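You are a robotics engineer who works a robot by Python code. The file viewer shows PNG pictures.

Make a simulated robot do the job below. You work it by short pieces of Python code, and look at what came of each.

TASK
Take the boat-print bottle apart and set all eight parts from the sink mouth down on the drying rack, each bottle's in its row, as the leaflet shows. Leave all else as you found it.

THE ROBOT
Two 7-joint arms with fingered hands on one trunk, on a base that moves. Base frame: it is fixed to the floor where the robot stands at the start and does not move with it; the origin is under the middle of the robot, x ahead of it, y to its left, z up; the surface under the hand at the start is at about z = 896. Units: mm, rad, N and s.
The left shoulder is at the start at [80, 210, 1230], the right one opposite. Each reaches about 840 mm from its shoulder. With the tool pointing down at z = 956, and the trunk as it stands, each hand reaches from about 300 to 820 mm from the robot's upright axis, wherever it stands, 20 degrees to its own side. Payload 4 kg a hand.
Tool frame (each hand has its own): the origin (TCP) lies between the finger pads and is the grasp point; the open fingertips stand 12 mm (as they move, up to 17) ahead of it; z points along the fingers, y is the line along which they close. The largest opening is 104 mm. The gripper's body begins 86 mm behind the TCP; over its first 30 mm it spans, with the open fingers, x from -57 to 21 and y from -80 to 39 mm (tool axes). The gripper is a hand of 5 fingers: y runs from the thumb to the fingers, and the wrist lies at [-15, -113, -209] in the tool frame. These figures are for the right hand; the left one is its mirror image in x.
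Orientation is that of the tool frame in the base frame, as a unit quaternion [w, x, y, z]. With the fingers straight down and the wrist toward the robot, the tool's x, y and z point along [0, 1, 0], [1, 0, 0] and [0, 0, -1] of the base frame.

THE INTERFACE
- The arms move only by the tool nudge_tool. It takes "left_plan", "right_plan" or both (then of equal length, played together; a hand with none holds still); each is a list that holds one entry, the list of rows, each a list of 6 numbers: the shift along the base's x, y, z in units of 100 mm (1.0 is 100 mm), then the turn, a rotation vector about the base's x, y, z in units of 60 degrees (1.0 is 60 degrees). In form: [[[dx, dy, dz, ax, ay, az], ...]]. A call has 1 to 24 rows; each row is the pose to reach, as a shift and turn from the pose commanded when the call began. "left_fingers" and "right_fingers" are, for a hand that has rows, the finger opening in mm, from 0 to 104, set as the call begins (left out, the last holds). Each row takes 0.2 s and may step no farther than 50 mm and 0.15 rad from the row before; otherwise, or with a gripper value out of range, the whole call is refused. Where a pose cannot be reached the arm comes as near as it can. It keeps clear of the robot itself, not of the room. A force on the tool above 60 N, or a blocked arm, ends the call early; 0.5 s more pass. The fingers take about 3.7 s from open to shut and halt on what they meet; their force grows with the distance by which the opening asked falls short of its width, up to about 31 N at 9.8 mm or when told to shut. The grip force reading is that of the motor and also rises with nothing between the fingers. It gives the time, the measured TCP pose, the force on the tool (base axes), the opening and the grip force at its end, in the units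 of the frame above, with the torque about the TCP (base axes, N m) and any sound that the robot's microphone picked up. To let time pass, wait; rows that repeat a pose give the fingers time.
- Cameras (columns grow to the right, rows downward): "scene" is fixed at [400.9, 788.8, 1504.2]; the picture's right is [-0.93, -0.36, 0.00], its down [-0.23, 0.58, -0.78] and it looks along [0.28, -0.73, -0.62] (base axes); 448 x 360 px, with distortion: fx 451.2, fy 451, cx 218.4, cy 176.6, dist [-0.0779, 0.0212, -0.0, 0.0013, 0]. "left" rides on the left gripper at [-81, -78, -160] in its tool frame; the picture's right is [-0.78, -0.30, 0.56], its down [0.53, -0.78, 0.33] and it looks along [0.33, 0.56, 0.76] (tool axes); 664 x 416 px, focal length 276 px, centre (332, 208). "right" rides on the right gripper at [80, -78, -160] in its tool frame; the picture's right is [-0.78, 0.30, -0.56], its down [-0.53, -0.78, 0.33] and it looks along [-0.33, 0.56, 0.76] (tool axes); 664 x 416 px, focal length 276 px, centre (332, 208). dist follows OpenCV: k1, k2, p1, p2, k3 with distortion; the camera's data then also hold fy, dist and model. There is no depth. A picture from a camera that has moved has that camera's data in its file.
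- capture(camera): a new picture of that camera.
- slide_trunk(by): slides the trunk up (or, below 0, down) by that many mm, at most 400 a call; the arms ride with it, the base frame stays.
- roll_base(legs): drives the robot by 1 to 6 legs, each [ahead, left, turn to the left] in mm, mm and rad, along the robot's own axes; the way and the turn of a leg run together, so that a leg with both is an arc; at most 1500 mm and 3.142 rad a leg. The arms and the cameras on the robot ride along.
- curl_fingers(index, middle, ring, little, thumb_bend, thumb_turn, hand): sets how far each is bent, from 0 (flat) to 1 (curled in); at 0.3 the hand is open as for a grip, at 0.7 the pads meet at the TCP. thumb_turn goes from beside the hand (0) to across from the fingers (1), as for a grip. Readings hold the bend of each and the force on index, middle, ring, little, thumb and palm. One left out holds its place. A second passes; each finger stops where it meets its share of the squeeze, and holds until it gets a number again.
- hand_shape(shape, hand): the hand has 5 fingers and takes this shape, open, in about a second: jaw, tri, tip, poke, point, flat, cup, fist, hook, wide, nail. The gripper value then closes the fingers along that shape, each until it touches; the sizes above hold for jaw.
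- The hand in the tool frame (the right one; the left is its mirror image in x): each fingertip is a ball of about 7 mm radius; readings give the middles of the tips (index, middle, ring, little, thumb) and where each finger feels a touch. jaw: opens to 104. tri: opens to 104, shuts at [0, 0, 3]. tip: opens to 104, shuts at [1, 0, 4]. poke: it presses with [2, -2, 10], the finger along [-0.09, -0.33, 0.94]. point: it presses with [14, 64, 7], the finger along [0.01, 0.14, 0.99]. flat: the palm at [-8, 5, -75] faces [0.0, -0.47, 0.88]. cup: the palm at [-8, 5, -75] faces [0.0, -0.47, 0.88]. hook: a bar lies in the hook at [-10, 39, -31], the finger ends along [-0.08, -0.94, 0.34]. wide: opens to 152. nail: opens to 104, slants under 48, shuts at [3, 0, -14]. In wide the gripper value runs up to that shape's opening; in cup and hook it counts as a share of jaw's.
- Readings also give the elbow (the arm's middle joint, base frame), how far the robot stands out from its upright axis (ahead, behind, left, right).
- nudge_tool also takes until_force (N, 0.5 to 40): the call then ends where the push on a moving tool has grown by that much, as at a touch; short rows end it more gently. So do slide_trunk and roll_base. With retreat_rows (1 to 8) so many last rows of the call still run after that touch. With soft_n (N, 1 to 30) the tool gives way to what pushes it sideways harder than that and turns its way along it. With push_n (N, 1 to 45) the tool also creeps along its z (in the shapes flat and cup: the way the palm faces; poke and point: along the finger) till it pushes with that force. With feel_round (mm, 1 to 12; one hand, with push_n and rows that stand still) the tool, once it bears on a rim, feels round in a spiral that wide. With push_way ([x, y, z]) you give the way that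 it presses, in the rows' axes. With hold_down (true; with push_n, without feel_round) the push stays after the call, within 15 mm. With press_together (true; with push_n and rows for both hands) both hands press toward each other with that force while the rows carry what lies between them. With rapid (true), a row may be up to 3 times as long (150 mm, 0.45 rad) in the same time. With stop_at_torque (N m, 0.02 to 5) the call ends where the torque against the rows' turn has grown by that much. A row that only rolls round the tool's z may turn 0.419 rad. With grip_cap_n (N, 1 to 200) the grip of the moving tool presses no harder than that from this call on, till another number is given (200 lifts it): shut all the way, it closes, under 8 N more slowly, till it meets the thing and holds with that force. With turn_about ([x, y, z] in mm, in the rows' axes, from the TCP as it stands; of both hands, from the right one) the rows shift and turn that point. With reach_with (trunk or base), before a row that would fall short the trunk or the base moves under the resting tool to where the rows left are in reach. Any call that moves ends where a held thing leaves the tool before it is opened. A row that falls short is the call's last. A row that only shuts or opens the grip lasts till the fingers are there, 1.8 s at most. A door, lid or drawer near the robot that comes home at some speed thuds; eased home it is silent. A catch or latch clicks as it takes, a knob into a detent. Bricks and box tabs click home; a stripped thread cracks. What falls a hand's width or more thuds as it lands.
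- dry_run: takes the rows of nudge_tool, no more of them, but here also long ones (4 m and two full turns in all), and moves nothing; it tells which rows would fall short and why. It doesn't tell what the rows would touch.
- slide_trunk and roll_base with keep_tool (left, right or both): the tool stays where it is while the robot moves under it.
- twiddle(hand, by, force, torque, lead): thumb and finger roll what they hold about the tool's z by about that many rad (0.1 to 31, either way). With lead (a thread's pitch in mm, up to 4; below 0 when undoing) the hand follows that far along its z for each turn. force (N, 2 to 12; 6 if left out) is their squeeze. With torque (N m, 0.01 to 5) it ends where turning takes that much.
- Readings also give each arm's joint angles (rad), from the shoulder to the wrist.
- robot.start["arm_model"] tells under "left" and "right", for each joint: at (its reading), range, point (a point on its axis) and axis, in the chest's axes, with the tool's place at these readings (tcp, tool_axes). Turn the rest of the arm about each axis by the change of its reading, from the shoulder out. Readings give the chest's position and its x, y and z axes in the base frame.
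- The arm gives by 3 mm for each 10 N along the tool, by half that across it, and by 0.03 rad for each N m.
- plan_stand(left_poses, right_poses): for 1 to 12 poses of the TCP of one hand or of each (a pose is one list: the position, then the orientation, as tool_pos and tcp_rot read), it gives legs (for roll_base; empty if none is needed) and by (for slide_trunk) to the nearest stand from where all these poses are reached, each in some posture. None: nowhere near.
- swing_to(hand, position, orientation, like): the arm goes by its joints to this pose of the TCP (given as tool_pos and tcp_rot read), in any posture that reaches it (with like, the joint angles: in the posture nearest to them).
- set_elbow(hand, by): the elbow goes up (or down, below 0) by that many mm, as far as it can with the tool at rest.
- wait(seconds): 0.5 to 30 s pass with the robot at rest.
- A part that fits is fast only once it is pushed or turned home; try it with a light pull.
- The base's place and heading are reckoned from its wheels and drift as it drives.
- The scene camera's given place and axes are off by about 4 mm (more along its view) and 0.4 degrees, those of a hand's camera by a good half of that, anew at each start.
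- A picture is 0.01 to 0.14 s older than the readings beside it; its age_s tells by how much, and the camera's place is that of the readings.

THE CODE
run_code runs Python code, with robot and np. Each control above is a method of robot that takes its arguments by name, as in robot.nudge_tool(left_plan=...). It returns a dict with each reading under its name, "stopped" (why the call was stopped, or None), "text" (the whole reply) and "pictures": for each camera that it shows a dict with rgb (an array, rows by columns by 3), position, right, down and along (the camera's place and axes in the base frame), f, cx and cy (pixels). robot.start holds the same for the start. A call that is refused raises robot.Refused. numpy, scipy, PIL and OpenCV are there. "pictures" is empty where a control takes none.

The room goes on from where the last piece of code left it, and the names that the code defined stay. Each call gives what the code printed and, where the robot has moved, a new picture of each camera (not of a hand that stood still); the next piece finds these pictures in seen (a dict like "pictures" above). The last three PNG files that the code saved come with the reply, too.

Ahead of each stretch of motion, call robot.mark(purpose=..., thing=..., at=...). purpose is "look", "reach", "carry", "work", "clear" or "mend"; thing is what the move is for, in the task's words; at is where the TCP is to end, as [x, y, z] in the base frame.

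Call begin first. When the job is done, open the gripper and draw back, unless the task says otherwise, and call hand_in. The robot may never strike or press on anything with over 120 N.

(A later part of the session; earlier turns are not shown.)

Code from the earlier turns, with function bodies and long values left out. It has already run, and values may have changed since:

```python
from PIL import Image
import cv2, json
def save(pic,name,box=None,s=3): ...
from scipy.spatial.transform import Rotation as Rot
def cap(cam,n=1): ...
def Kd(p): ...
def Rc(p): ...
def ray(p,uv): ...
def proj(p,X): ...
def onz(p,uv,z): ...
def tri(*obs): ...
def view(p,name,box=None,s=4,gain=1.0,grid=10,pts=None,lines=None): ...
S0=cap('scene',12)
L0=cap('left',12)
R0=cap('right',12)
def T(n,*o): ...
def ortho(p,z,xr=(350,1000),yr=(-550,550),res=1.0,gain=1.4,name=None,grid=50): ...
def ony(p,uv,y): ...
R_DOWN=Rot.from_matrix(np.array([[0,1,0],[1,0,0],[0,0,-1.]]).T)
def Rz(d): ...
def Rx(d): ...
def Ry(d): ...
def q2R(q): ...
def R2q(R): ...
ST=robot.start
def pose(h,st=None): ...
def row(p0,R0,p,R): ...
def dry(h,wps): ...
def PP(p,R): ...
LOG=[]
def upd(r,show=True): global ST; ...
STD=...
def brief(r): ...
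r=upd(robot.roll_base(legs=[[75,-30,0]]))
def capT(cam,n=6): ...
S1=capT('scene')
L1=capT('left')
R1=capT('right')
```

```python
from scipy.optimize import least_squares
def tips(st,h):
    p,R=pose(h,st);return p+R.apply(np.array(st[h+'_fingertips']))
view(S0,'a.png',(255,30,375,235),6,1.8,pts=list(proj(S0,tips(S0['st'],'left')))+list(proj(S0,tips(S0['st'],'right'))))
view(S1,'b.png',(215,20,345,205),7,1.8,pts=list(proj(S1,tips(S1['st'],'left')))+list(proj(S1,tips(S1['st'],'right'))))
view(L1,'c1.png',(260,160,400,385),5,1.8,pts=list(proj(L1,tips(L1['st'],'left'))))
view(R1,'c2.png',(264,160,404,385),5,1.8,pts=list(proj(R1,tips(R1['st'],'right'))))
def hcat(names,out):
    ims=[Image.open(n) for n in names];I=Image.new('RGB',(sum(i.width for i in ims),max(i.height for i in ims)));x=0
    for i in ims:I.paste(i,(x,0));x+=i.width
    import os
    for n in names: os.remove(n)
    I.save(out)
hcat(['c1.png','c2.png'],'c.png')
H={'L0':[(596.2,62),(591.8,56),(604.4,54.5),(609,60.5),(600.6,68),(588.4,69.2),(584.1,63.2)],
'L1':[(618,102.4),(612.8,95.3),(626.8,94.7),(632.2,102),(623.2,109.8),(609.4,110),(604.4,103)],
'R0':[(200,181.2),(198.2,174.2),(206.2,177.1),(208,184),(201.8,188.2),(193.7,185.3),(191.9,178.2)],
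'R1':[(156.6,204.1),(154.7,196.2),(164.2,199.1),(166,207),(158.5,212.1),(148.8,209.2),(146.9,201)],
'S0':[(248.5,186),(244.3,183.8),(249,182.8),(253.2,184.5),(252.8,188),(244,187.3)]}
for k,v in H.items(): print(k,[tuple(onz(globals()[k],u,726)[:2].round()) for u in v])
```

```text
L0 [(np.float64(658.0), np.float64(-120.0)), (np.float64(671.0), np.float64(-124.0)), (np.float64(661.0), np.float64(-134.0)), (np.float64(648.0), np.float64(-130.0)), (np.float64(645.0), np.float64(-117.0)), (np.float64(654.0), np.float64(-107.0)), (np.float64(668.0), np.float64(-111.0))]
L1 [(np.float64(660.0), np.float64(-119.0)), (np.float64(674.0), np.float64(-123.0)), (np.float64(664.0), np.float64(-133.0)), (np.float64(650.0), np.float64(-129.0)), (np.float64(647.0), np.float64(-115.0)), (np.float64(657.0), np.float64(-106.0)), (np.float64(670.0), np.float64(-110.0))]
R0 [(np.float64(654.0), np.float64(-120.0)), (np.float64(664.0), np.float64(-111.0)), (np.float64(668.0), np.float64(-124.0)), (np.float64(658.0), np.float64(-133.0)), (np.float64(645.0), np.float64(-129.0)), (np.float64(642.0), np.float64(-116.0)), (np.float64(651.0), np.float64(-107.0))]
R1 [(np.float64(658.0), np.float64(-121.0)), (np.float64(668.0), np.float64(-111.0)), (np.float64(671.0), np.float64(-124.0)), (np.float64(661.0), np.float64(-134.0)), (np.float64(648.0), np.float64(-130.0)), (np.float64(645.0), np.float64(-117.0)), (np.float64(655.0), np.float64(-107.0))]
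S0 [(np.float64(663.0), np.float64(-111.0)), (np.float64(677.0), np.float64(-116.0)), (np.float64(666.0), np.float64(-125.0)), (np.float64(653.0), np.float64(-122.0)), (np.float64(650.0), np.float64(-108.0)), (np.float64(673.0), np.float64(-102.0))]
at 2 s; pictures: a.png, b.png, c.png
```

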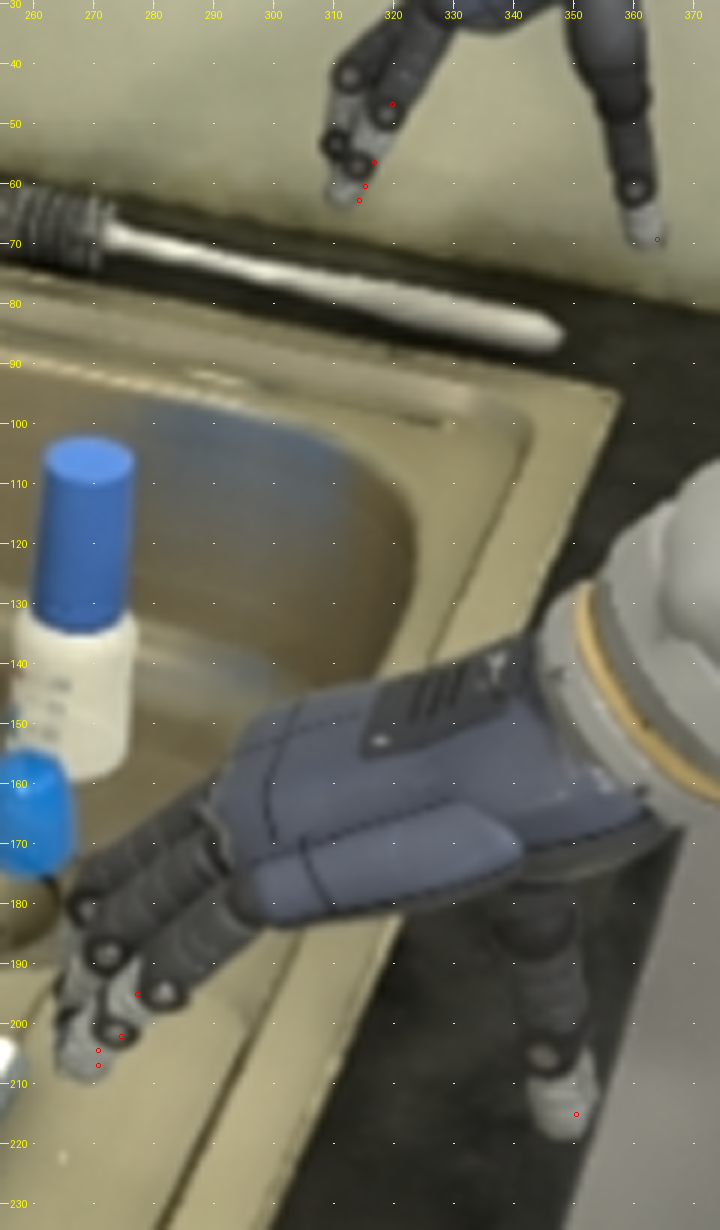

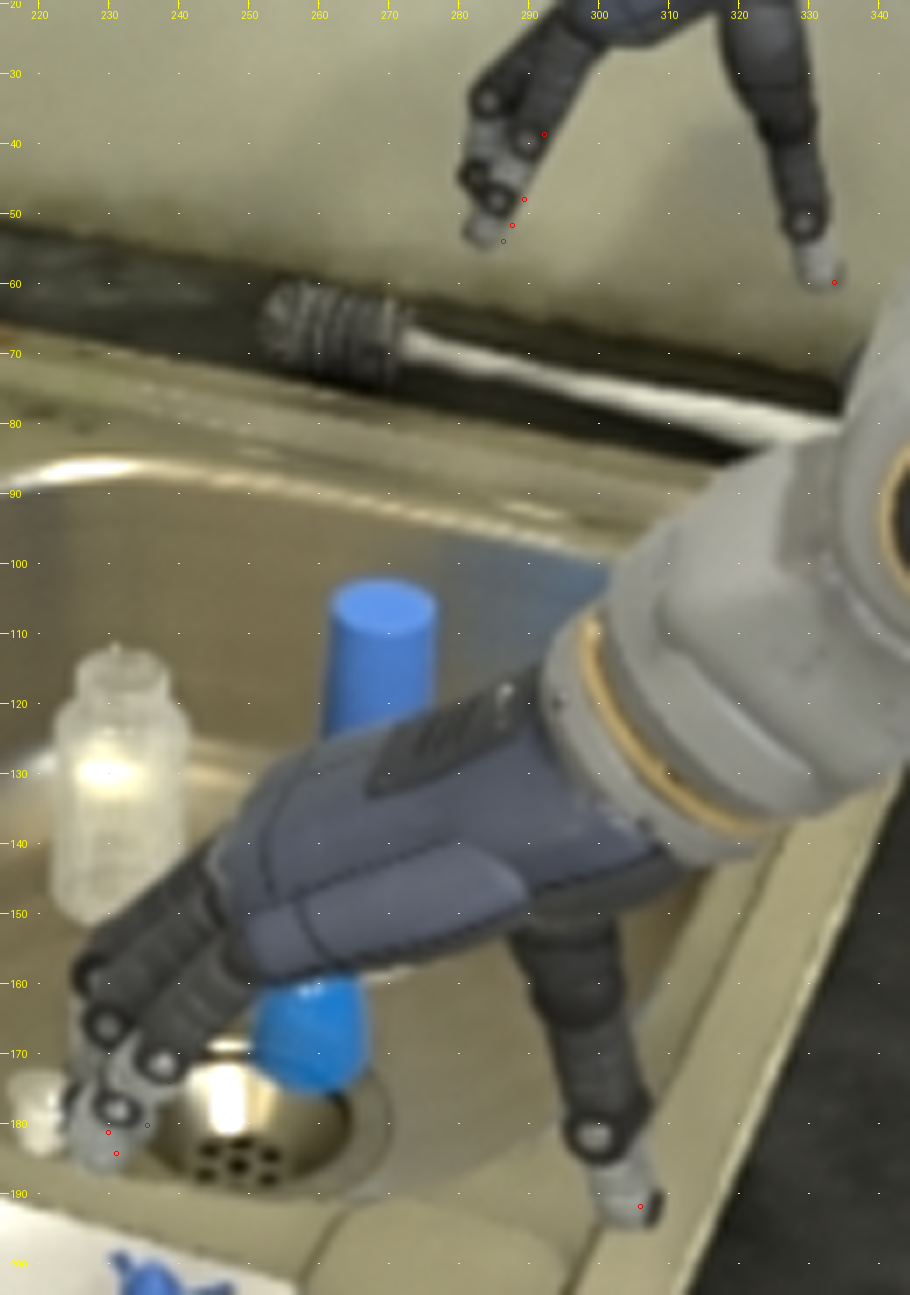

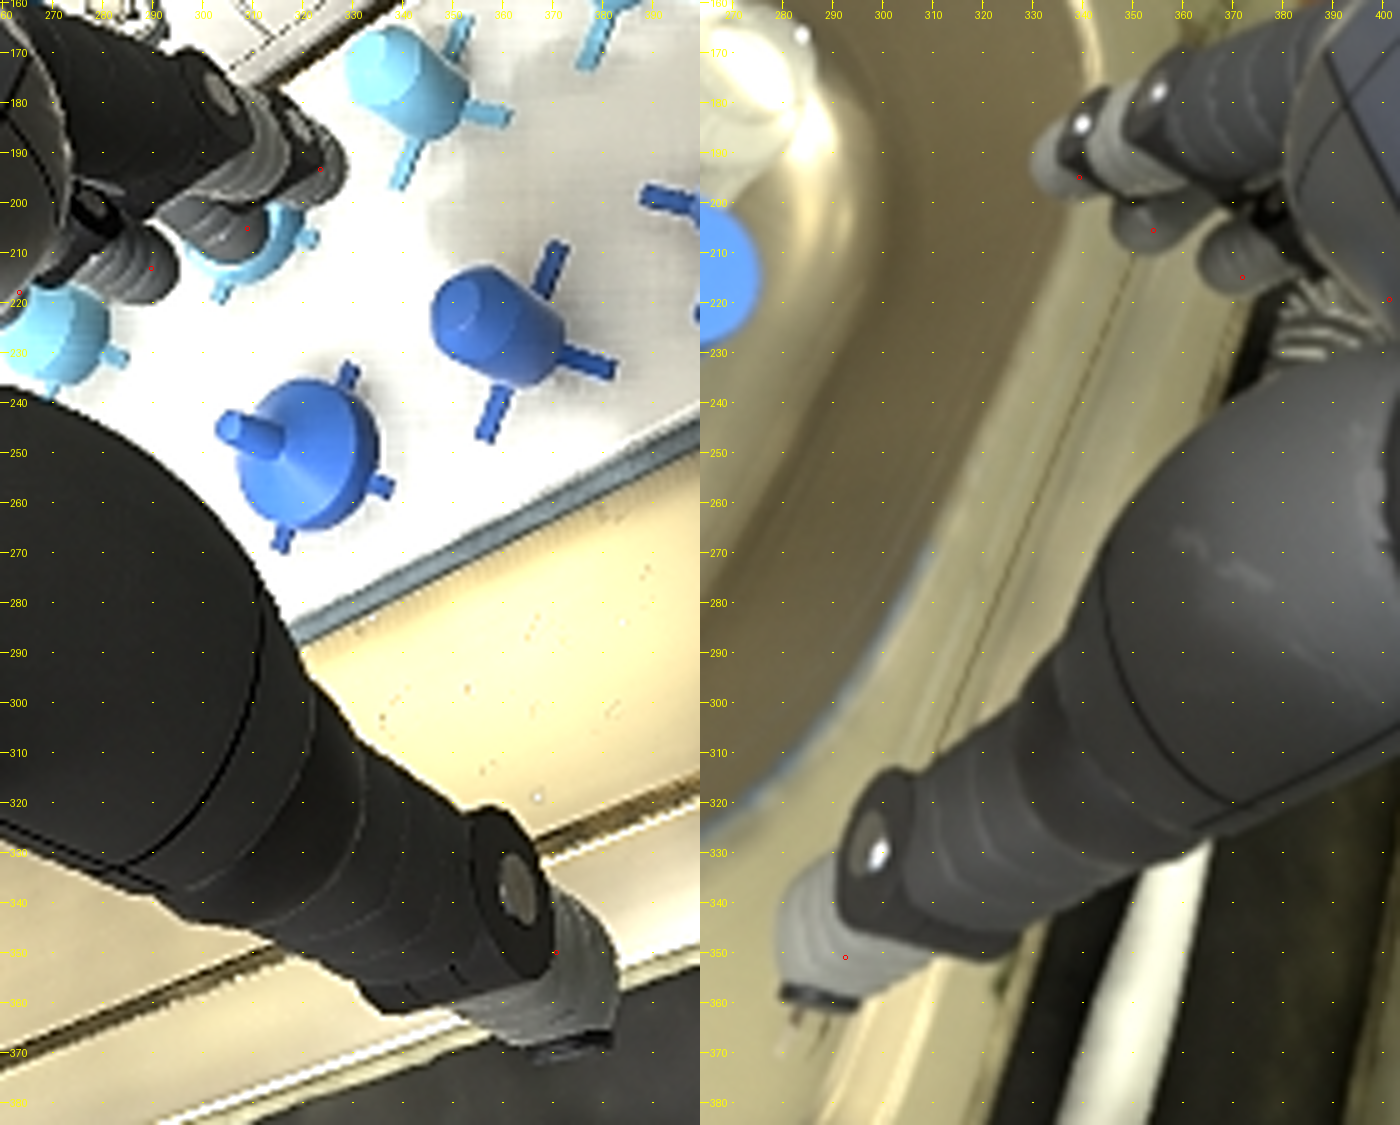

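```python
V={'S':S0,'L0':L0,'R0':R0,'L1':L1,'R1':R1}
OBS={}
def ob(name,**kw):
    OBS.setdefault(name,{}).update(kw)
for i in range(7):
    j=0 if i==0 else (i%6)+1
    ob('h%d'%i,L0=H['L0'][i],L1=H['L1'][i],R0=H['R0'][j],R1=H['R1'][j])
for i,j in((0,0),(1,1),(2,2),(3,3),(4,4),(6,5)): ob('h%d'%i,S=H['S0'][j])
ob('ring2',L0=(513,101.5),R0=(125,123),L1=(527.5,144.6),R1=(61.2,143))
ob('teattip',L0=(522.5,59.5),R0=(187,126.3),L1=(536.8,96.5),R1=(141.3,143.3))
ob('boatcap',S=(269.3,106.2),R0=(301.3,182.5),R1=(260,213.2))
# rib ends: 1=(-x,-y) 2=(-x,+y) 3=(+x,+y) 4=(+x,-y)
ob('tA1',S=(247.6,203.5),L0=(420.6,142.5),L1=(429.6,207.8))
ob('tA2',S=(241.2,214.6),L0=(394.3,159.3),L1=(400.3,224.2))
ob('tA3',S=(223.7,209.4),L0=(382.9,139.9),L1=(387.6,198.4))
ob('tA4',S=(231,198.5),L0=(408.1,122.7),L1=(415.5,182.2))
ob('tB1',S=(213.4,193.6),L0=(396.2,103.7),L1=(401.6,157))
ob('tB2',S=(205.7,203.8),L0=(373.6,120.1),L1=(376.5,173))
ob('tB3',S=(189.6,198.9),L0=(364.4,104.3),L1=(366.7,153.2))
ob('tB4',S=(197.3,188.8),L0=(386.8,88),L1=(390.9,136.8))
ob('rA1',S=(236.1,222.7),L0=(377.7,169.7),L1=(382,233.3))
ob('rA2',S=(229,234.6),L0=(354.6,184.5),L1=(356.1,247.8))
ob('rA4',L0=(368.3,149.8),L1=(371.2,207.8))
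ob('rB1',S=(200.7,211.5),L0=(359.3,130.3),L1=(361.3,182.8))
ob('rB2',S=(192.2,222.9),L0=(339.1,144.7),L1=(338.8,197))
ob('cA1',S=(223,245.2),L0=(337.6,195.3),L1=(337.4,257.4))
ob('cA2',S=(214.4,258.7),L0=(317.1,208.3),L1=(315.2,269.8))
ob('cB1',S=(185.6,233),L0=(324.3,155.5),L1=(322.7,207.4))
ob('cB2',S=(176.3,245.6),L0=(306.3,168.7),L1=(303.2,220))
ob('cAtop',S=(209.5,235.2),L1=(305,244.7))
ob('cBtop',S=(171.3,222.3),L0=(297.6,142.6))
ob('rAtop',S=(224,214.3),L0=(350.7,156.8),L1=(350.8,220.6))
ob('rBtop',S=(187.7,202.8),L0=(334.3,117.4),L1=(333,170.8))
ob('cornA',S=(257,203.5),L0=(435.5,148.2),L1=(447.6,217))
ob('cornB',S=(192.5,184),L0=(390,79),L1=(394,126))
ob('bA1',S=(205.7,273.7),L0=(298.3,220.4));ob('bA2',S=(196.2,289.4),L0=(280.3,231.8))
ob('bB1',S=(167,259.8),L1=(284.6,231.4))
# known points (world as believed, view, pixel, sigma)
KN=[('S',tips(S1['st'],'left')[4],(304,190.6),.8),('S',tips(S1['st'],'right')[4],(331.6,58.2),.8),('S',tips(S1['st'],'right')[0],(283.7,52.4),.8),
('L1',tips(L1['st'],'left')[4],(371,355),2),('L1',tips(L1['st'],'left')[1],(305.5,204.7),1.5),('L1',tips(L1['st'],'left')[2],(287.8,213),1.5),('L1',tips(L1['st'],'left')[0],(321,193),1.5),
('R1',tips(R1['st'],'right')[4],(291,348),2),('R1',tips(R1['st'],'right')[1],(353.3,203),1.5),('R1',tips(R1['st'],'right')[2],(371,211.3),1.5),('R1',tips(R1['st'],'right')[0],(338,191.3),1.5)]
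CAL={'scene':np.zeros(6),'left':np.zeros(6),'right':np.zeros(6)}
def corr(p,c=None,w=None):
    c=CAL[p['cam']] if c is None else c
    if p.get('corrected'): return p
    q=dict(p);M=Rc(p);U,_,Vt=np.linalg.svd(M);M=U@Vt
    pos=np.array(p['position'],float)+M.T@c[:3];M=Rot.from_rotvec(np.radians(c[3:])).as_matrix()@M
    if w is not None:
        Rw=Rot.from_rotvec(np.radians(w[3:])).as_matrix();ctr=p['tool'][0]
        pos=ctr+Rw@(pos-ctr)+w[:3];M=M@Rw.T
    q.update(position=pos,right=M[0],down=M[1],along=M[2],corrected=True);return q
def bundle(verbose=True):
    global VC,PT
    names=[n for n in OBS if len(OBS[n])>1];vs=[v for v in V if v!='S']
    X0=np.array([tri(*[(V[v],uv) for v,uv in OBS[n].items()])[0] for n in names])
    byv={v:([i for i,n in enumerate(names) if v in OBS[n]],np.array([OBS[n][v] for n in names if v in OBS[n]])) for v in V}
    def unpack(x):
        c={'scene':x[:6],'left':x[6:12],'right':x[12:18]};b=x[18:21];w=x[21:21+6*len(vs)].reshape(-1,6);X=x[21+6*len(vs):].reshape(-1,3)
        C={'S':corr(V['S'],c['scene'])}
        for v,wi in zip(vs,w):
            wi=wi.copy()
            if v in('L0','R0'):
                t=V[v]['tool'][0];wi+=np.array([b[0]-t[1]*np.radians(b[2]),b[1]+t[0]*np.radians(b[2]),0,0,0,b[2]])
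            C[v]=corr(V[v],c[V[v]['cam']],wi)
        return c,b,w,X,C
    def res(x):
        c,b,w,X,C=unpack(x)
        r=[c['scene']/[4,4,7,.4,.4,.4],c['left']/[2,2,3,.25,.25,.25],c['right']/[2,2,3,.25,.25,.25],b/[3,3,.2],(w/[.4,.4,.4,.08,.08,.08]).ravel()]
        for v,(ix,uv) in byv.items():
            if len(ix): r.append(((proj(C[v],X[ix])-uv)/.35).ravel())
        for v,Xk,uv,s in KN: r.append((proj(C[v],Xk)-uv)/s)
        return np.concatenate(r)
    s=least_squares(res,np.concatenate([np.zeros(21+6*len(vs)),X0.ravel()]),loss='soft_l1',x_scale='jac')
    c,b,w,X,VC=unpack(s.x);CAL.update(c);PT=dict(zip(names,X))
    with np.printoptions(precision=2):
        print('rms',np.sqrt(np.mean(s.fun**2)),c,'base',b)
    if verbose:
        for n in names: print(n,PT[n],round(max(np.linalg.norm(proj(VC[v],PT[n])-uv) for v,uv in OBS[n].items()),2))
bundle()
```

```text
rms 0.48586979448385015 {'scene': array([ 3.37, -0.15,  3.11,  0.11, -0.05, -0.35]), 'left': array([ 0.26,  0.28,  4.59,  0.02, -0.13, -0.28]), 'right': array([ 0.54,  2.06,  0.05,  0.01, -0.26, -0.18])} base [0.38 0.46 0.11]
h0 [ 661.9 -121.7  715.1] 0.1
h1 [ 675.3 -125.6  715.3] 0.15
h2 [ 665.  -135.1  715.4] 0.14
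h3 [ 651.7 -131.2  715.5] 0.12
h4 [ 648.6 -117.7  715.2] 0.13
h5 [ 658.6 -108.2  715.3] 0.09
h6 [ 671.9 -112.1  715.1] 0.12
ring2 [657.8   6.5 759.4] 0.25
teattip [725.1 -53.6 745.3] 0.24
boatcap [ 650.3 -243.3  899.3] 0.4
tA1 [581.2 156.9 912.4] 0.12
tA2 [582.4 191.6 913.1] 0.13
tA3 [618.  190.4 913.3] 0.21
tA4 [616.1 154.9 912.9] 0.16
tB1 [654.9 152.6 912.7] 0.42
tB2 [656.8 187.2 912.9] 0.19
tB3 [691.4 186.  913.7] 0.09
tB4 [690.6 150.  912. ] 0.15
rA1 [584.8 214.6 912.1] 0.14
rA2 [585.8 249.2 913.3] 0.2
rA4 [620.1 212.7 912.2] 0.04
rB1 [658.1 210.1 912.6] 0.23
rB2 [660.2 244.8 912.9] 0.09
cA1 [587.8 276.4 912.7] 0.2
cA2 [589.8 311.  912.8] 0.33
cB1 [661.9 272.  912.3] 0.24
cB2 [663.7 306.6 912.4] 0.21
cAtop [606.1 292.9 947.3] 0.15
cBtop [679.5 288.3 947.2] 0.23
rAtop [602.4 231.2 941.9] 0.64
rBtop [675.7 226.7 942.9] 0.44
cornA [564.3 147.6 909.8] 0.4
cornB [705.2 139.6 908.7] 1.26
bA1 [592.3 345.6 912. ] 0.06
bA2 [594.5 380.6 912. ] 0.06
bB1 [665.6 341.6 912.6] 0.33
at 2 s; pictures: none, as the robot has not moved
```

```python
def circ(c,r,ax=(0,0,1),n=40):
    ax=np.array(ax,float);ax/=np.linalg.norm(ax);a=np.cross(ax,[1,0,0] if abs(ax[0])<.9 else [0,1,0]);a/=np.linalg.norm(a);b=np.cross(ax,a)
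    t=np.linspace(0,2*np.pi,n);return np.array(c)+r*(np.outer(np.cos(t),a)+np.outer(np.sin(t),b))
def rev(p,base,prof,ax=(0,0,1)):
    ax=np.array(ax,float);ax/=np.linalg.norm(ax)
    return [[tuple(q) for q in proj(p,circ(np.array(base)+h*ax,r,ax))] for h,r in prof]
def fitsil(obs,x0,build,prior=None):
    # obs: [(pic,[uv..])]; build(x)->(base,prof,ax); convex silhouette fit
    def res(x):
        base,prof,ax=build(x);ax=np.array(ax,float)/np.linalg.norm(ax);r=[]
        P3=np.vstack([circ(np.array(base)+h*ax,rr,ax,90) for h,rr in prof])
        for p,uvs in obs:
            hull=cv2.convexHull((proj(p,P3)*50).astype(np.float32))
            r+=[cv2.pointPolygonTest(hull,(float(u*50),float(v*50)),True)/50 for u,v in uvs]
        if prior is not None: r+=list((x-np.array(x0))/np.array(prior))
        return np.array(r)
    def jac(x):
        return np.array([(res(x+e*.05)-res(x-e*.05))/.1 for e in np.eye(len(x))]).T
    s=least_squares(res,np.array(x0,float),jac,loss='soft_l1',f_scale=.5);return s.x,np.sqrt(np.mean(s.fun**2))
def blob(p,seed,thr=25,up=4,box=60,fn=None):
    im=p['rgb'].astype(np.float32);d=(im[...,2]-im[...,0]) if fn is None else fn(im)
    d=cv2.resize(d,None,fx=up,fy=up,interpolation=cv2.INTER_CUBIC);m=(d>thr).astype(np.uint8)
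    n,lab=cv2.connectedComponents(m);k=lab[int((seed[1]+.5)*up),int((seed[0]+.5)*up)]
    c=max(cv2.findContours((lab==k).astype(np.uint8),cv2.RETR_EXTERNAL,cv2.CHAIN_APPROX_NONE)[0],key=len)[:,0]
    c=(c+.5)/up-.5;Hh,W=im.shape[:2];c=c[(c[:,0]>1)&(c[:,1]>1)&(c[:,0]<W-2)&(c[:,1]<Hh-2)]
    return c[::max(1,len(c)//50)]
oc=[(VC[v],blob(VC[v],s)) for v,s in(('S',(259,166)),('R0',(222,195)),('R1',(178,222)),('L0',(640,30)),('L1',(657,75)))]
x,e=fitsil(oc,[648,-165,740,21,50,14],lambda x:(x[:3],[(0,x[3]),(x[4]-5,x[5]),(x[4],x[5]-5)],(0,0,1)));print('cap2',x,e);cap2=x
orr=[(VC[v],blob(VC[v],s,15)) for v,s in(('R0',(125,132)),('R1',(61,154)),('L0',(510,110)),('L1',(526,155)))]
x,e=fitsil(orr,[657,6,742,23,17,21],lambda x:(x[:3],[(0,x[3]),(3,x[3]),(x[4],x[5])],(0,0,1)));print('ring2',x,e);ring2=x
oa=[(VC[v],blob(VC[v],s,22)) for v,s in(('S',(268,120)),('R0',(290,195)),('R1',(250,222)))]
x,e=fitsil(oa,[650,-243,820,20,80,19],lambda x:(x[:3],[(0,x[3]),(x[4],x[5])],(0,0,1)));print('cap1',x,e);cap1=x
def ov(p):
    return rev(p,cap2[:3],[(0,cap2[3]),(cap2[4]-5,cap2[5])])+rev(p,cap1[:3],[(0,cap1[3]),(cap1[4],cap1[5])])+rev(p,[*cap1[:2],742],[(0,26),(70,26)])+rev(p,[755,-241,743],[(0,26),(78,26),(102,17)])
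print(tri((VC['S'],(232,116)),(VC['R0'],(307,151)),(VC['R1'],(275,171))))
view(VC['S'],'a.png',(200,90,300,200),9,1.5,lines=ov(VC['S']))
view(VC['R1'],'b.png',(130,130,300,270),7,1.5,lines=ov(VC['R1']))
```

```text
cap2 [ 648.6 -164.9  741.4   22.3   42.7   18. ] 0.4454950780920628
ring2 [658.1   6.8 738.6  22.4  20.9  20.1] 0.41804590930138963
cap1 [ 649.2 -242.5  822.    19.4   79.7   19.6] 0.40153722702181793
(array([ 753.3, -240.3,  848.5]), array([0.8, 0.3, 0.5]))
at 2 s; pictures: a.png, b.png
```

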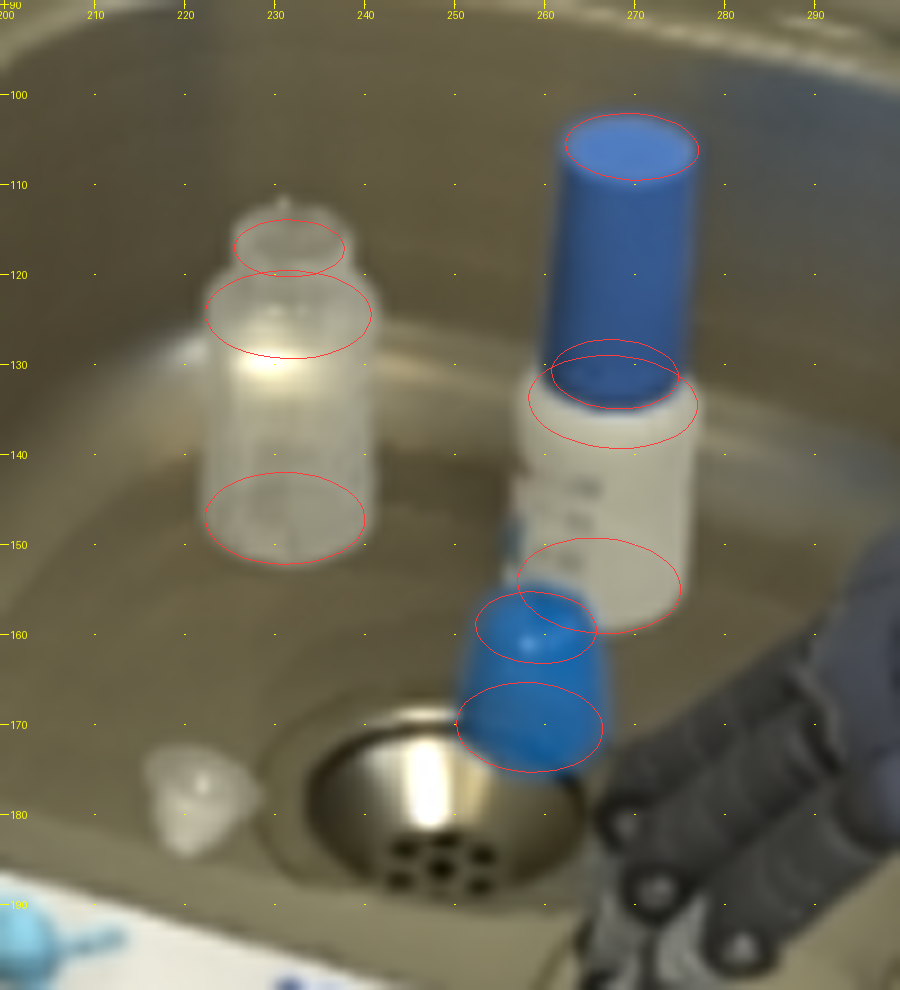

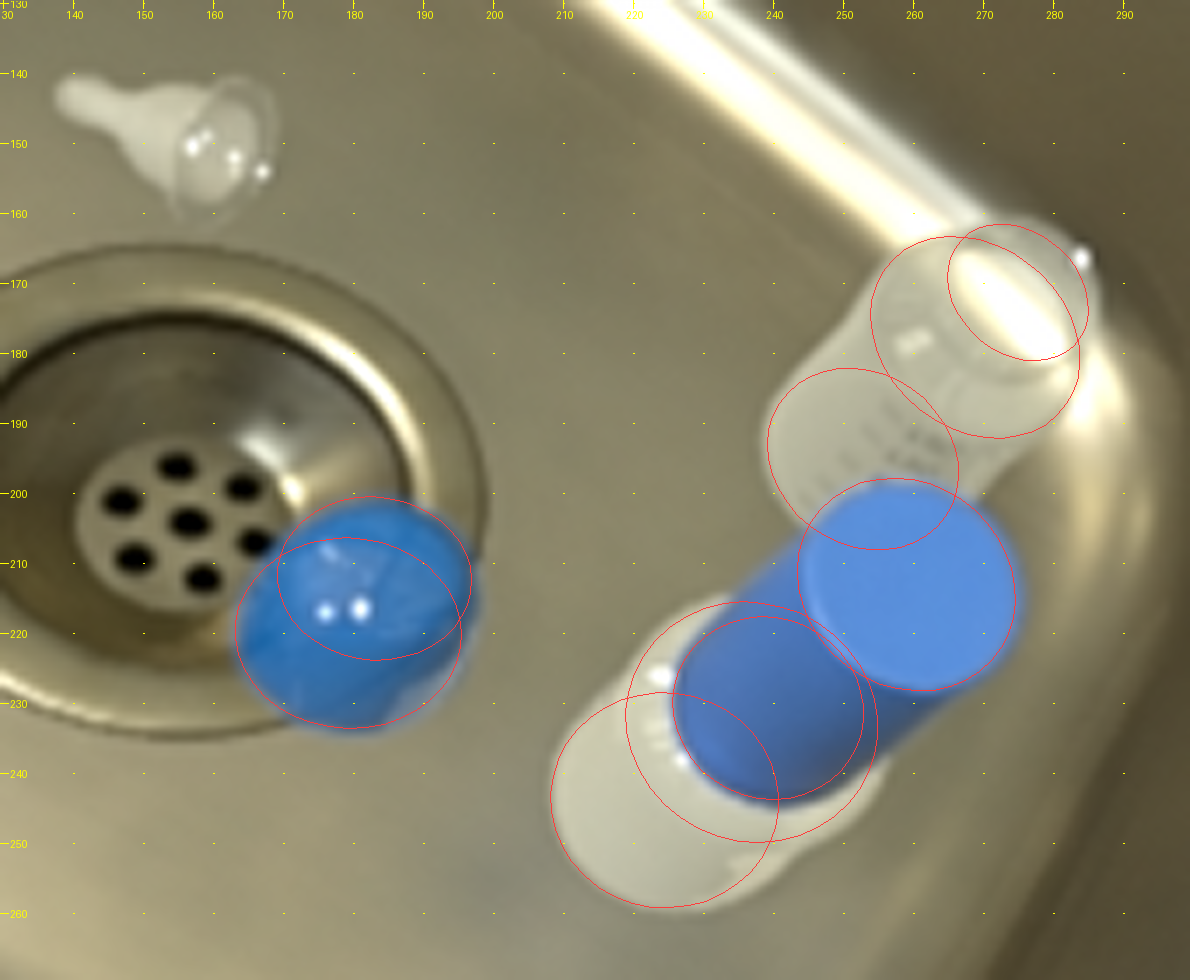

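```python
from scipy.spatial.transform import Slerp
def path(p0,R0_,wps,v=45,w=0.135,sm=2.0):
    ts=[0];ps=[np.array(p0,float)];Rs=[R0_]
    for wp in wps:
        p=np.array(wp[0],float);R=wp[1] if wp[1] is not None else Rs[-1];vv=wp[2] if len(wp)>2 else v
        ts.append(ts[-1]+max(np.linalg.norm(p-ps[-1])/vv,(R*Rs[-1].inv()).magnitude()/w,1e-3));ps.append(p);Rs.append(R)
    ts=np.array(ts);ps=np.array(ps);sl=Slerp(ts,Rot.concatenate(Rs));Tt=ts[-1]+sm
    def at(u):
        tt=np.clip(u*Tt-np.linspace(0,sm,21),0,ts[-1])
        return np.array([np.interp(tt,ts,ps[:,i]).mean() for i in range(3)]),sl(tt).mean()
    return at,Tt
def plan(left=None,right=None,hold=0,n=None,**kw):
    fs={h:path(*pose(h),w_,**kw) for h,w_ in(('left',left),('right',right)) if w_}
    N=n or int(np.ceil(max(f[1] for f in fs.values())));out={}
    for h,(at,_) in fs.items():
        p0,R0_=pose(h);rows=[row(p0,R0_,*at((i+1)/N)) for i in range(N)];out[h+'_plan']=[rows+[rows[-1]]*hold]
    return out
def go(left=None,right=None,hold=0,n=None,v=45,w=0.135,sm=2.0,test=False,**opt):
    pl=plan(left,right,hold,n,v=v,w=w,sm=sm);N=len(list(pl.values())[0][0])
    if N>24: raise ValueError('rows %d'%N)
    d=robot.dry_run(**pl)
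    bad=[l for l in d['text'].split('\n') if 'fall short' in l]
    if test or bad: print(N,'rows;',[l for l in d['text'].split('\n') if 'fingertips' not in l])
    if test: return
    if bad and not opt.pop('force',False): raise ValueError('falls short')
    opt.pop('force',None)
    return upd(robot.nudge_tool(**pl,**opt))
def side_R(theta,hand='right'):
    z=np.array([np.cos(np.radians(theta)),np.sin(np.radians(theta)),0]);x=np.array([0,0,1.])*(1 if hand=='right' else -1)
    return Rot.from_matrix(np.array([x,np.cross(z,x),z]).T)
def D(y):return Rz(y)*R_DOWN
def dryt(h,wps):
    print(h,[l for l in dry(h,wps)['text'].split('\n') if 'fingertips' not in l])
go(left=[((610,-60,1010),D(-20)),((648,-163,880),D(-25))],right=[((560,-345,1010),side_R(45))],test=True)
dryt('right',[((560,-345,1010),side_R(45)),((560,-260,1000),side_R(60)),((590,-190,1000),side_R(65))])
```

```text
15 rows; ['every row is in reach']
right ['every row is in reach']
at 2 s; pictures: scene
```

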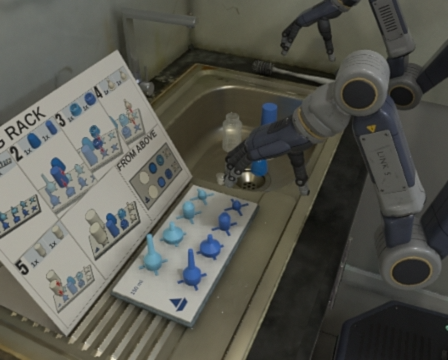

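```python
def hand_sph(h,gap=104):
    g=gap/2+7
    S=[('wrist',[-15,-113,-209],50),('flange',[-15,-75,-159],40),('palm',[-15,-40,-120],33),('cam',[80,-78,-160],25),('cam2',[40,-78,-160],20),
       ('thumb0',[0,-45,-75],20),('thumb1',[0,-(g+45)/2-6,-35],13),('thumb',[0,-g,2],9)]
    for x in(8,-17,-43): S+=[('back',[x,0,-95],16),('knuckle',[x,32,-68],15),('mid',[x,(g+59)/2+3,-35],11),('tip',[x,g,3 if x>-40 else -15],8)]
    m=np.array([1 if h=='right' else -1,1,1]);return [s[0] for s in S],np.array([s[1] for s in S])*m,np.array([s[2] for s in S],float)
TH=np.radians(-3.2);CU=np.array([np.cos(TH),np.sin(TH)]);CV=np.array([-np.sin(TH),np.cos(TH)])
CYL={'boat':(649,-242,740,902,27),'bottle2':(754,-241,740,850,28),'pegbA':(611,362,900,985,8),'pegbB':(685,358,900,985,8),'pegcA':(606,293,900,948,19),'pegcB':(680,288,900,948,19),'pegrA':(603,231,900,943,12),'pegrB':(677,226,900,943,12)}
def seg(P,a,b):
    a=np.array(a,float);b=np.array(b,float);t=np.clip((P-a)@(b-a)/((b-a)@(b-a)),0,1);return np.linalg.norm(P-a-t[:,None]*(b-a),axis=1)
def env(P):
    d={};q=P[:,:2]-[674,-120];u=q@CU;v=q@CV;z=P[:,2]
    sh=np.clip((897-z)/157,0,1)*12
    a=np.stack([np.abs(u)-(173-95),np.abs(v)-(207-95)],1);ins=-(np.linalg.norm(np.maximum(a,0),axis=1)+np.minimum(a.max(1),0)-95)-sh
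    front=-(u+303);hz=np.maximum(np.maximum(ins,front),0);up=z-902
    d['counter']=np.where(up>0,np.hypot(hz,up),np.where(hz>0,hz,up));d['floor']=np.where(ins>0,z-740,999)
    d['wall']=v+390
    lx=(P[:,0]-728-(P[:,1]-104)*.056)*np.cos(np.radians(30))-(z-900)*.5
    d['leaf']=np.where(P[:,1]>104,-lx,np.hypot(np.abs(lx),104-P[:,1]))
    d['tap']=seg(P,(815,-140,1143),(990,-140,1143))-20
    q=P[:,:2]-[642.5,289];a=np.stack([np.abs(q@CU)-72,np.abs(q@CV)-146,z-910],1);d['rack']=np.linalg.norm(np.maximum(a,0),axis=1)+np.minimum(a.max(1),0)
    for k,(x,y,z0,z1,r) in CYL.items():
        a=np.stack([np.hypot(P[:,0]-x,P[:,1]-y)-r,np.maximum(z-z1,z0-z)],1);d[k]=np.linalg.norm(np.maximum(a,0),axis=1)+np.minimum(a.max(1),0)
    return d
def shoulder(h): return np.array(ST['chest position'])+[77,210 if h=='left' else -210,0]
def elbow_frame(h,W):
    S=shoulder(h);n=W-S;L=np.linalg.norm(n);n/=L;dn=np.array([0,0,-1.])+n*n[2];dn/=np.linalg.norm(dn);out=np.cross(n,dn)*(1 if h=='left' else -1)
    return (S+W)/2,np.sqrt(max(301**2-L*L/4,0)),dn,out
def swivel(h):
    p,R=pose(h);W=p+R.apply(hand_sph(h)[1][0]);c,r,dn,out=elbow_frame(h,W);e=np.array(ST[h+'_elbow'])-c;return np.degrees(np.arctan2(e@out,e@dn))
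def body(h,p,R,gap,sw):
    n,c,r=hand_sph(h,gap);P=p+R.apply(c);cc,rr,dn,out=elbow_frame(h,P[0]);E=cc+rr*(dn*np.cos(np.radians(sw))+out*np.sin(np.radians(sw)))
    F=np.array([E+(P[0]-E)*t for t in(0,.15,.3,.45,.6,.75)]);return n+['elbow']+['fore']*5,np.vstack([P,F]),np.concatenate([r,[55,45,45,45,45,45]])
def clear(left=None,right=None,gl=None,gr=None,start={},sw={},thr=30,**kw):
    fs={h:(path(*start.get(h,pose(h)),w_,**kw)[0] if w_ else (lambda u,h=h:start.get(h,pose(h)))) for h,w_ in(('left',left),('right',right))}
    g={'left':gl or ST['left_finger_gap'],'right':gr or ST['right_finger_gap']};best={};sws={h:sw.get(h,swivel(h)) for h in fs}
    for u in np.linspace(0,1,41):
        B={h:body(h,*fs[h](u),g[h],sws[h]) for h in fs}
        for h,(n,P,r) in B.items():
            for k,d in env(P).items():
                i=np.argmin(d-r);key=(h,k)
                if key not in best or d[i]-r[i]<best[key][0]:best[key]=(d[i]-r[i],n[i],u)
        dd=np.linalg.norm(B['left'][1][:,None]-B['right'][1][None],axis=2)-B['left'][2][:,None]-B['right'][2][None];i,j=np.unravel_index(dd.argmin(),dd.shape)
        if 'LR' not in best or dd[i,j]<best['LR'][0]:best['LR']=(dd[i,j],B['left'][0][i]+'/'+B['right'][0][j],u)
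    print('clear:',{k:(round(v[0]),v[1],round(float(v[2]),2)) for k,v in best.items() if v[0]<thr},'swivel',{h:round(s) for h,s in sws.items()})
Lw=[((610,-60,1010),D(-20)),((648,-163,880),D(-25))];Rw=[((560,-345,1010),side_R(45))]
clear(Lw,Rw,gl=70,thr=60)
clear([((648.6,-165,765),D(-25))],None,gl=70,start={'left':(np.array(Lw[-1][0]),D(-25)),'right':(np.array(Rw[0][0]),Rw[0][1])},thr=60)
clear([((649,-242,885),D(-40)),((630,-225,1050),D(-40)),((590,-190,1100),D(-40))],None,gl=70,start={'left':(np.array((649,-242,960)),D(-40)),'right':(np.array(Rw[0][0]),Rw[0][1])},thr=60)
```

```text
clear: {('left', 'counter'): (46, 'elbow', 0.43), ('left', 'boat'): (29, 'tip', 1.0), ('left', 'bottle2'): (59, 'tip', 1.0), ('right', 'counter'): (40, 'elbow', 0.05), ('right', 'wall'): (19, 'wrist', 0.75)} swivel {'left': 5, 'right': 10}
clear: {('left', 'counter'): (28, 'cam', 1.0), ('left', 'floor'): (14, 'thumb', 1.0), ('left', 'boat'): (20, 'knuckle', 1.0), ('left', 'bottle2'): (37, 'mid', 1.0), ('right', 'counter'): (46, 'wrist', 0.0), ('right', 'wall'): (29, 'wrist', 0.0)} swivel {'left': 5, 'right': 10}
clear: {('left', 'counter'): (45, 'tip', 0.25), ('left', 'boat'): (6, 'tip', 0.33), ('left', 'bottle2'): (59, 'tip', 0.3), ('right', 'counter'): (46, 'wrist', 0.0), ('right', 'wall'): (29, 'wrist', 0.0), 'LR': (45, 'cam/thumb', 0.3)} swivel {'left': 5, 'right': 10}
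at 2 s; pictures: none, as the robot has not moved
```

```python
Lw=[((610,-60,1010),D(-20)),((648,-163,870),D(-22))];Rw=[((550,-328,1005),side_R(40))]
clear(Lw,Rw,gl=70,thr=45)
robot.mark(purpose='reach',thing='loose cap in the sink',at=[648.6,-165,765])
r=upd(robot.hand_shape(shape='tri',hand='left'));print(r['left_fingertips'])
r=go(Lw,Rw,left_fingers=66);print(r['left_fingertips'],swivel('left'),swivel('right'))
L2=capT('left');R2=capT('right');S2=capT('scene')
c=corr(L2);view(c,'a.png',(230,100,480,330),5,1.5,lines=ov(c),pts=[proj(c,PT['h%d'%i]) for i in range(7)]+list(proj(c,tips(ST,'left'))))
```

```text
clear: {('left', 'boat'): (31, 'tip', 1.0), ('right', 'counter'): (40, 'elbow', 0.08)} swivel {'left': 5, 'right': 10}
t 2.6 stopped: None
  L [528.6, 219.4, 1030.8] F [0.3, 0.1, -0.1] T [0.01, 0.01, -0.02] gap 102.2 grip 0.0 ff [0.1, 0.1, 0.0, 0.1, 0.0, 0.1] q [0.36, 0.567, -0.173, 2.107, 0.223, -2.012, -0.017] elb [291.0, 231.5, 967.5]
  R [570.6, -273.3, 1048.1] F [-0.1, 0.5, 0.7] T [0.0, 0.01, 0.02] gap 103.7 grip 0.0 ff [0.0, 0.0, 0.0, 0.0, 0.1, 0.0] q [0.377, 0.71, -0.26, 1.948, 0.264, -1.972, 0.065] elb [322.1, -310.8, 990.9]
[[-7.6, 58.3, 2.2], [9.8, 59.0, 3.7], [24.8, -7.0, -50.4], [35.9, -9.5, -55.7], [0.3, -59.2, 2.0]]
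t 6.8 stopped: None
  L [647.2, -162.2, 869.7] F [-0.3, -0.4, 1.0] T [-0.02, 0.0, 0.02] gap 67.9 grip 0.1 ff [0.1, 0.0, 0.1, 0.0, 0.0, 0.0] q [-0.41, 0.803, -0.454, 1.009, 0.056, -1.155, 0.447] elb [346.1, 108.1, 1009.5]
  R [549.1, -327.3, 1006.8] F [-0.1, 0.0, 0.3] T [0.0, 0.03, -0.01] gap 103.7 grip 0.0 ff [0.0, 0.0, 0.1, 0.0, 0.1, 0.1] q [0.52, -0.234, 0.154, 1.902, 1.497, -0.728, 0.145] elb [82.7, -192.7, 942.0]
  * left joints allow a turn about the tool's z of [1.396, -1.222]
  * right joints allow a turn about the tool's z of [2.618, -3.142]
[[-8.8, 40.2, 3.6], [7.5, 40.6, 3.0], [24.5, -7.0, -55.7], [35.8, -7.6, -61.8], [0.4, -40.7, 2.9]] 19.802864920003884 2.284443912506513
at 7 s; pictures: scene, right, left, a.png
```

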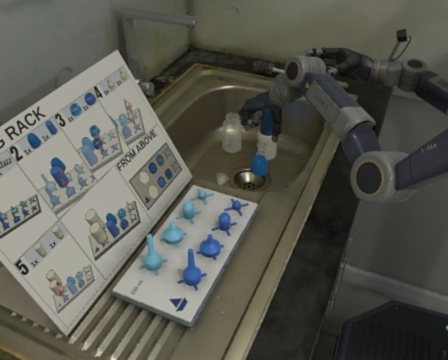

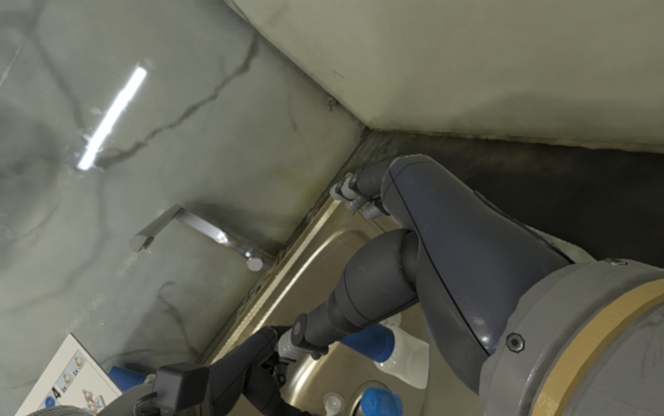

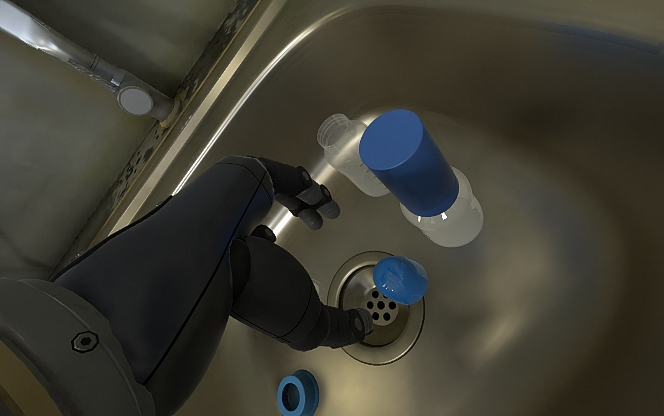

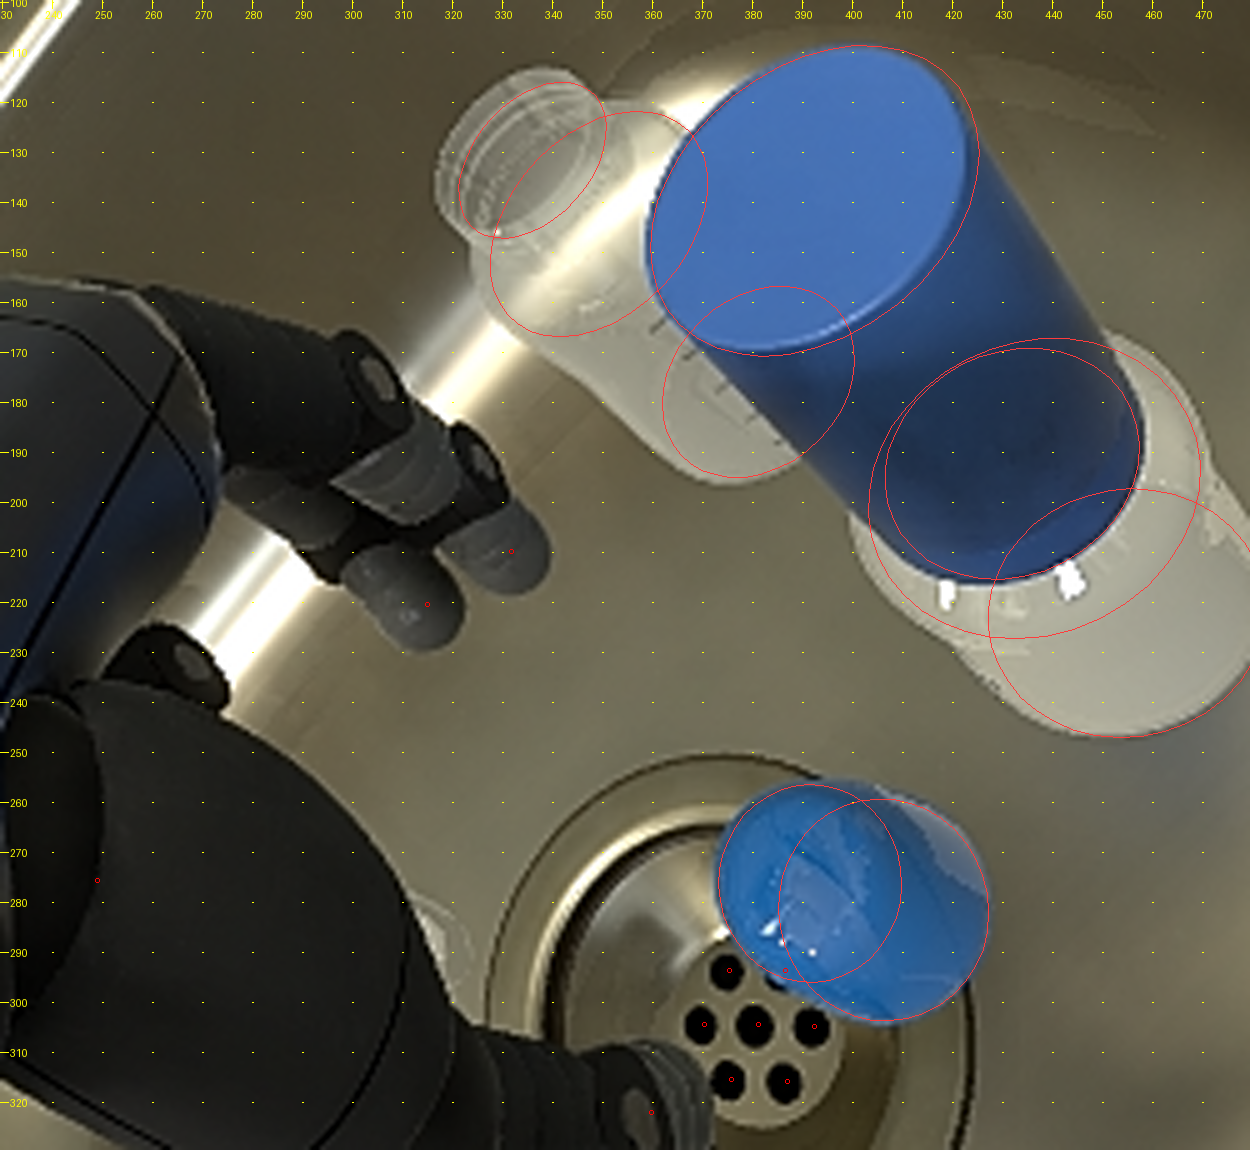

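```python
V['L2']=L2
for i,uv in((0,(380.3,304.7)),(1,(374.7,293.8)),(3,(391.8,305)),(4,(386.3,316.2)),(5,(375,315.6)),(6,(369.5,304.5))): ob('h%d'%i,L2=uv)
ob('boatcap',L2=(390.7,138.5))
bundle(False);print(PT['h0'],PT['boatcap'],PT['cBtop'])
robot.mark(purpose='reach',thing='loose cap in the sink',at=[649,-165,762])
r=go([((649,-165,800),D(-22)),((649,-165,762),D(-22),20)],v=35)
def grip(h,gap,n=None,**kw):
    n=n or 2
    return upd(robot.nudge_tool(**{h+'_plan':[[[0]*6]*n],h+'_fingers':gap},**kw))
r=grip('left',0,n=1,grip_cap_n=10)
print(r['left_fingertips'])
```

```text
rms 0.4713246251250432 {'scene': array([ 3.84,  0.54,  4.36,  0.05, -0.04, -0.36]), 'left': array([ 0.36,  0.55,  4.97, -0.02, -0.16, -0.23]), 'right': array([ 0.64,  2.18, -0.03, -0.04, -0.24, -0.2 ])} base [0.54 0.46 0.11]
[ 661.8 -121.4  716.2] [ 650.2 -243.1  899.9] [679.2 288.  947.5]
t 8.4 stopped: None
  L [648.3, -164.0, 762.0] F [0.0, -0.8, -0.6] T [0.02, -0.04, 0.02] gap 67.9 grip 0.0 ff [0.0, 0.0, 0.0, 0.1, 0.0, 0.0] q [-0.464, 0.763, -0.459, 0.696, 0.009, -0.824, 0.513] elb [333.0, 100.2, 1002.5]
  R [549.2, -327.4, 1006.6] F [0.1, -0.8, -0.8] T [-0.01, 0.02, -0.01] gap 103.7 grip 0.0 ff [0.0, 0.0, 0.0, 0.0, 0.1, 0.0] q [0.52, -0.234, 0.154, 1.901, 1.497, -0.728, 0.145] elb [82.7, -192.7, 942.0]
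  * left joints allow a turn about the tool's z of [1.047, -0.698]
t 10.5 stopped: None
  L [648.4, -164.2, 762.3] F [0.0, 0.2, 0.0] T [-0.01, -0.04, 0.02] gap 34.7 grip 9.9 ff [5.7, 4.2, 0.0, 0.1, 10.5, 0.0] q [-0.464, 0.763, -0.459, 0.696, 0.009, -0.824, 0.511] elb [333.0, 100.2, 1002.5]
  R [549.3, -327.4, 1006.6] F [-0.3, -0.1, 0.7] T [0.0, 0.0, 0.02] gap 103.7 grip 0.1 ff [0.0, 0.1, 0.1, 0.0, 0.0, 0.0] q [0.52, -0.234, 0.154, 1.901, 1.497, -0.728, 0.145] elb [82.7, -192.7, 942.0]
  * left_mean force [-0.06, -0.02, 0.22]
  * left_touch [[-7.0, 18.1, 5.3], [7.3, 16.7, 4.2], None, None, [0.1, -24.6, 3.1]]
  * right_mean force [-0.03, 0.24, -0.01]
  * left joints allow a turn about the tool's z of [1.047, -0.698]
[[-8.6, 23.7, 3.3], [9.0, 22.0, 4.6], [24.0, -6.6, -59.2], [36.0, -7.4, -67.1], [0.0, -30.2, 3.4]]
at 10 s; pictures: scene, left
```

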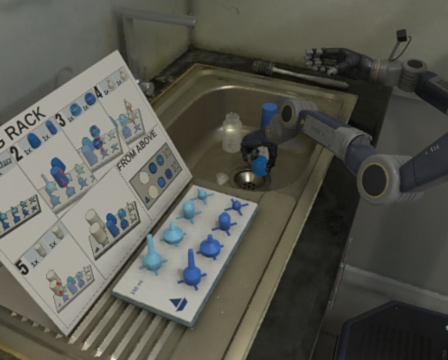

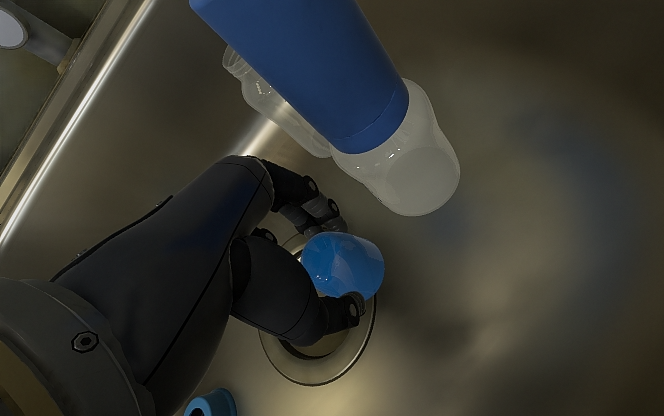

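```python
L3=capT('left');c=corr(L3);view(c,'a.png',(210,30,480,320),4.5,1.7,lines=ov(c))
W_=[((649,-160,880),D(-22)),((650,-40,990),D(-14)),((672,200,1015),D(-4)),((682,288,985),D(0),30)]
clear(W_)
robot.mark(purpose='carry',thing='loose cap to its peg in the 150 ml row',at=[682,288,935])
r=go(W_)
L4=capT('left');S4=capT('scene')
RK=[n for n in PT if n[0] in 'trcb' and n[1] in 'AB']
c=corr(L4);view(c,'b.png',(280,180,520,400),6,1.5,pts=[proj(c,PT[n]) for n in RK])
c=corr(S4);view(c,'c.png',(120,150,260,300),8,1.5,pts=[proj(c,PT[n]) for n in RK]+list(proj(c,tips(ST,'left'))))
```

```text
clear: {('left', 'counter'): (29, 'cam', 0.0), ('left', 'floor'): (11, 'thumb', 0.0), ('left', 'boat'): (22, 'knuckle', 0.0), ('left', 'pegbB'): (22, 'tip', 1.0), ('left', 'pegcB'): (26, 'thumb', 1.0)} swivel {'left': 20, 'right': 2}
t 14.8 stopped: None
  L [682.4, 287.0, 984.8] F [0.1, -0.3, 0.1] T [0.03, 0.04, 0.03] gap 33.3 grip 10.4 ff [5.4, 3.9, 0.0, 0.0, 10.1, 0.0] q [0.391, 0.791, -0.157, 1.415, 0.262, -1.559, -0.166] elb [340.7, 259.3, 1004.2]
  R [549.2, -326.4, 1006.6] F [0.7, 0.1, 0.1] T [0.0, 0.02, -0.04] gap 103.7 grip 0.1 ff [0.1, 0.0, 0.0, 0.0, 0.0, 0.1] q [0.52, -0.234, 0.154, 1.902, 1.497, -0.728, 0.145] elb [82.7, -192.7, 942.0]
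  * left_touch [[-7.2, 18.3, 5.4], [6.8, 17.3, 3.3], None, None, [-1.1, -24.8, 3.7]]
  * left joints allow a turn about the tool's z of [1.745, -2.269]
at 15 s; pictures: scene, left, a.png, b.png, c.png
```

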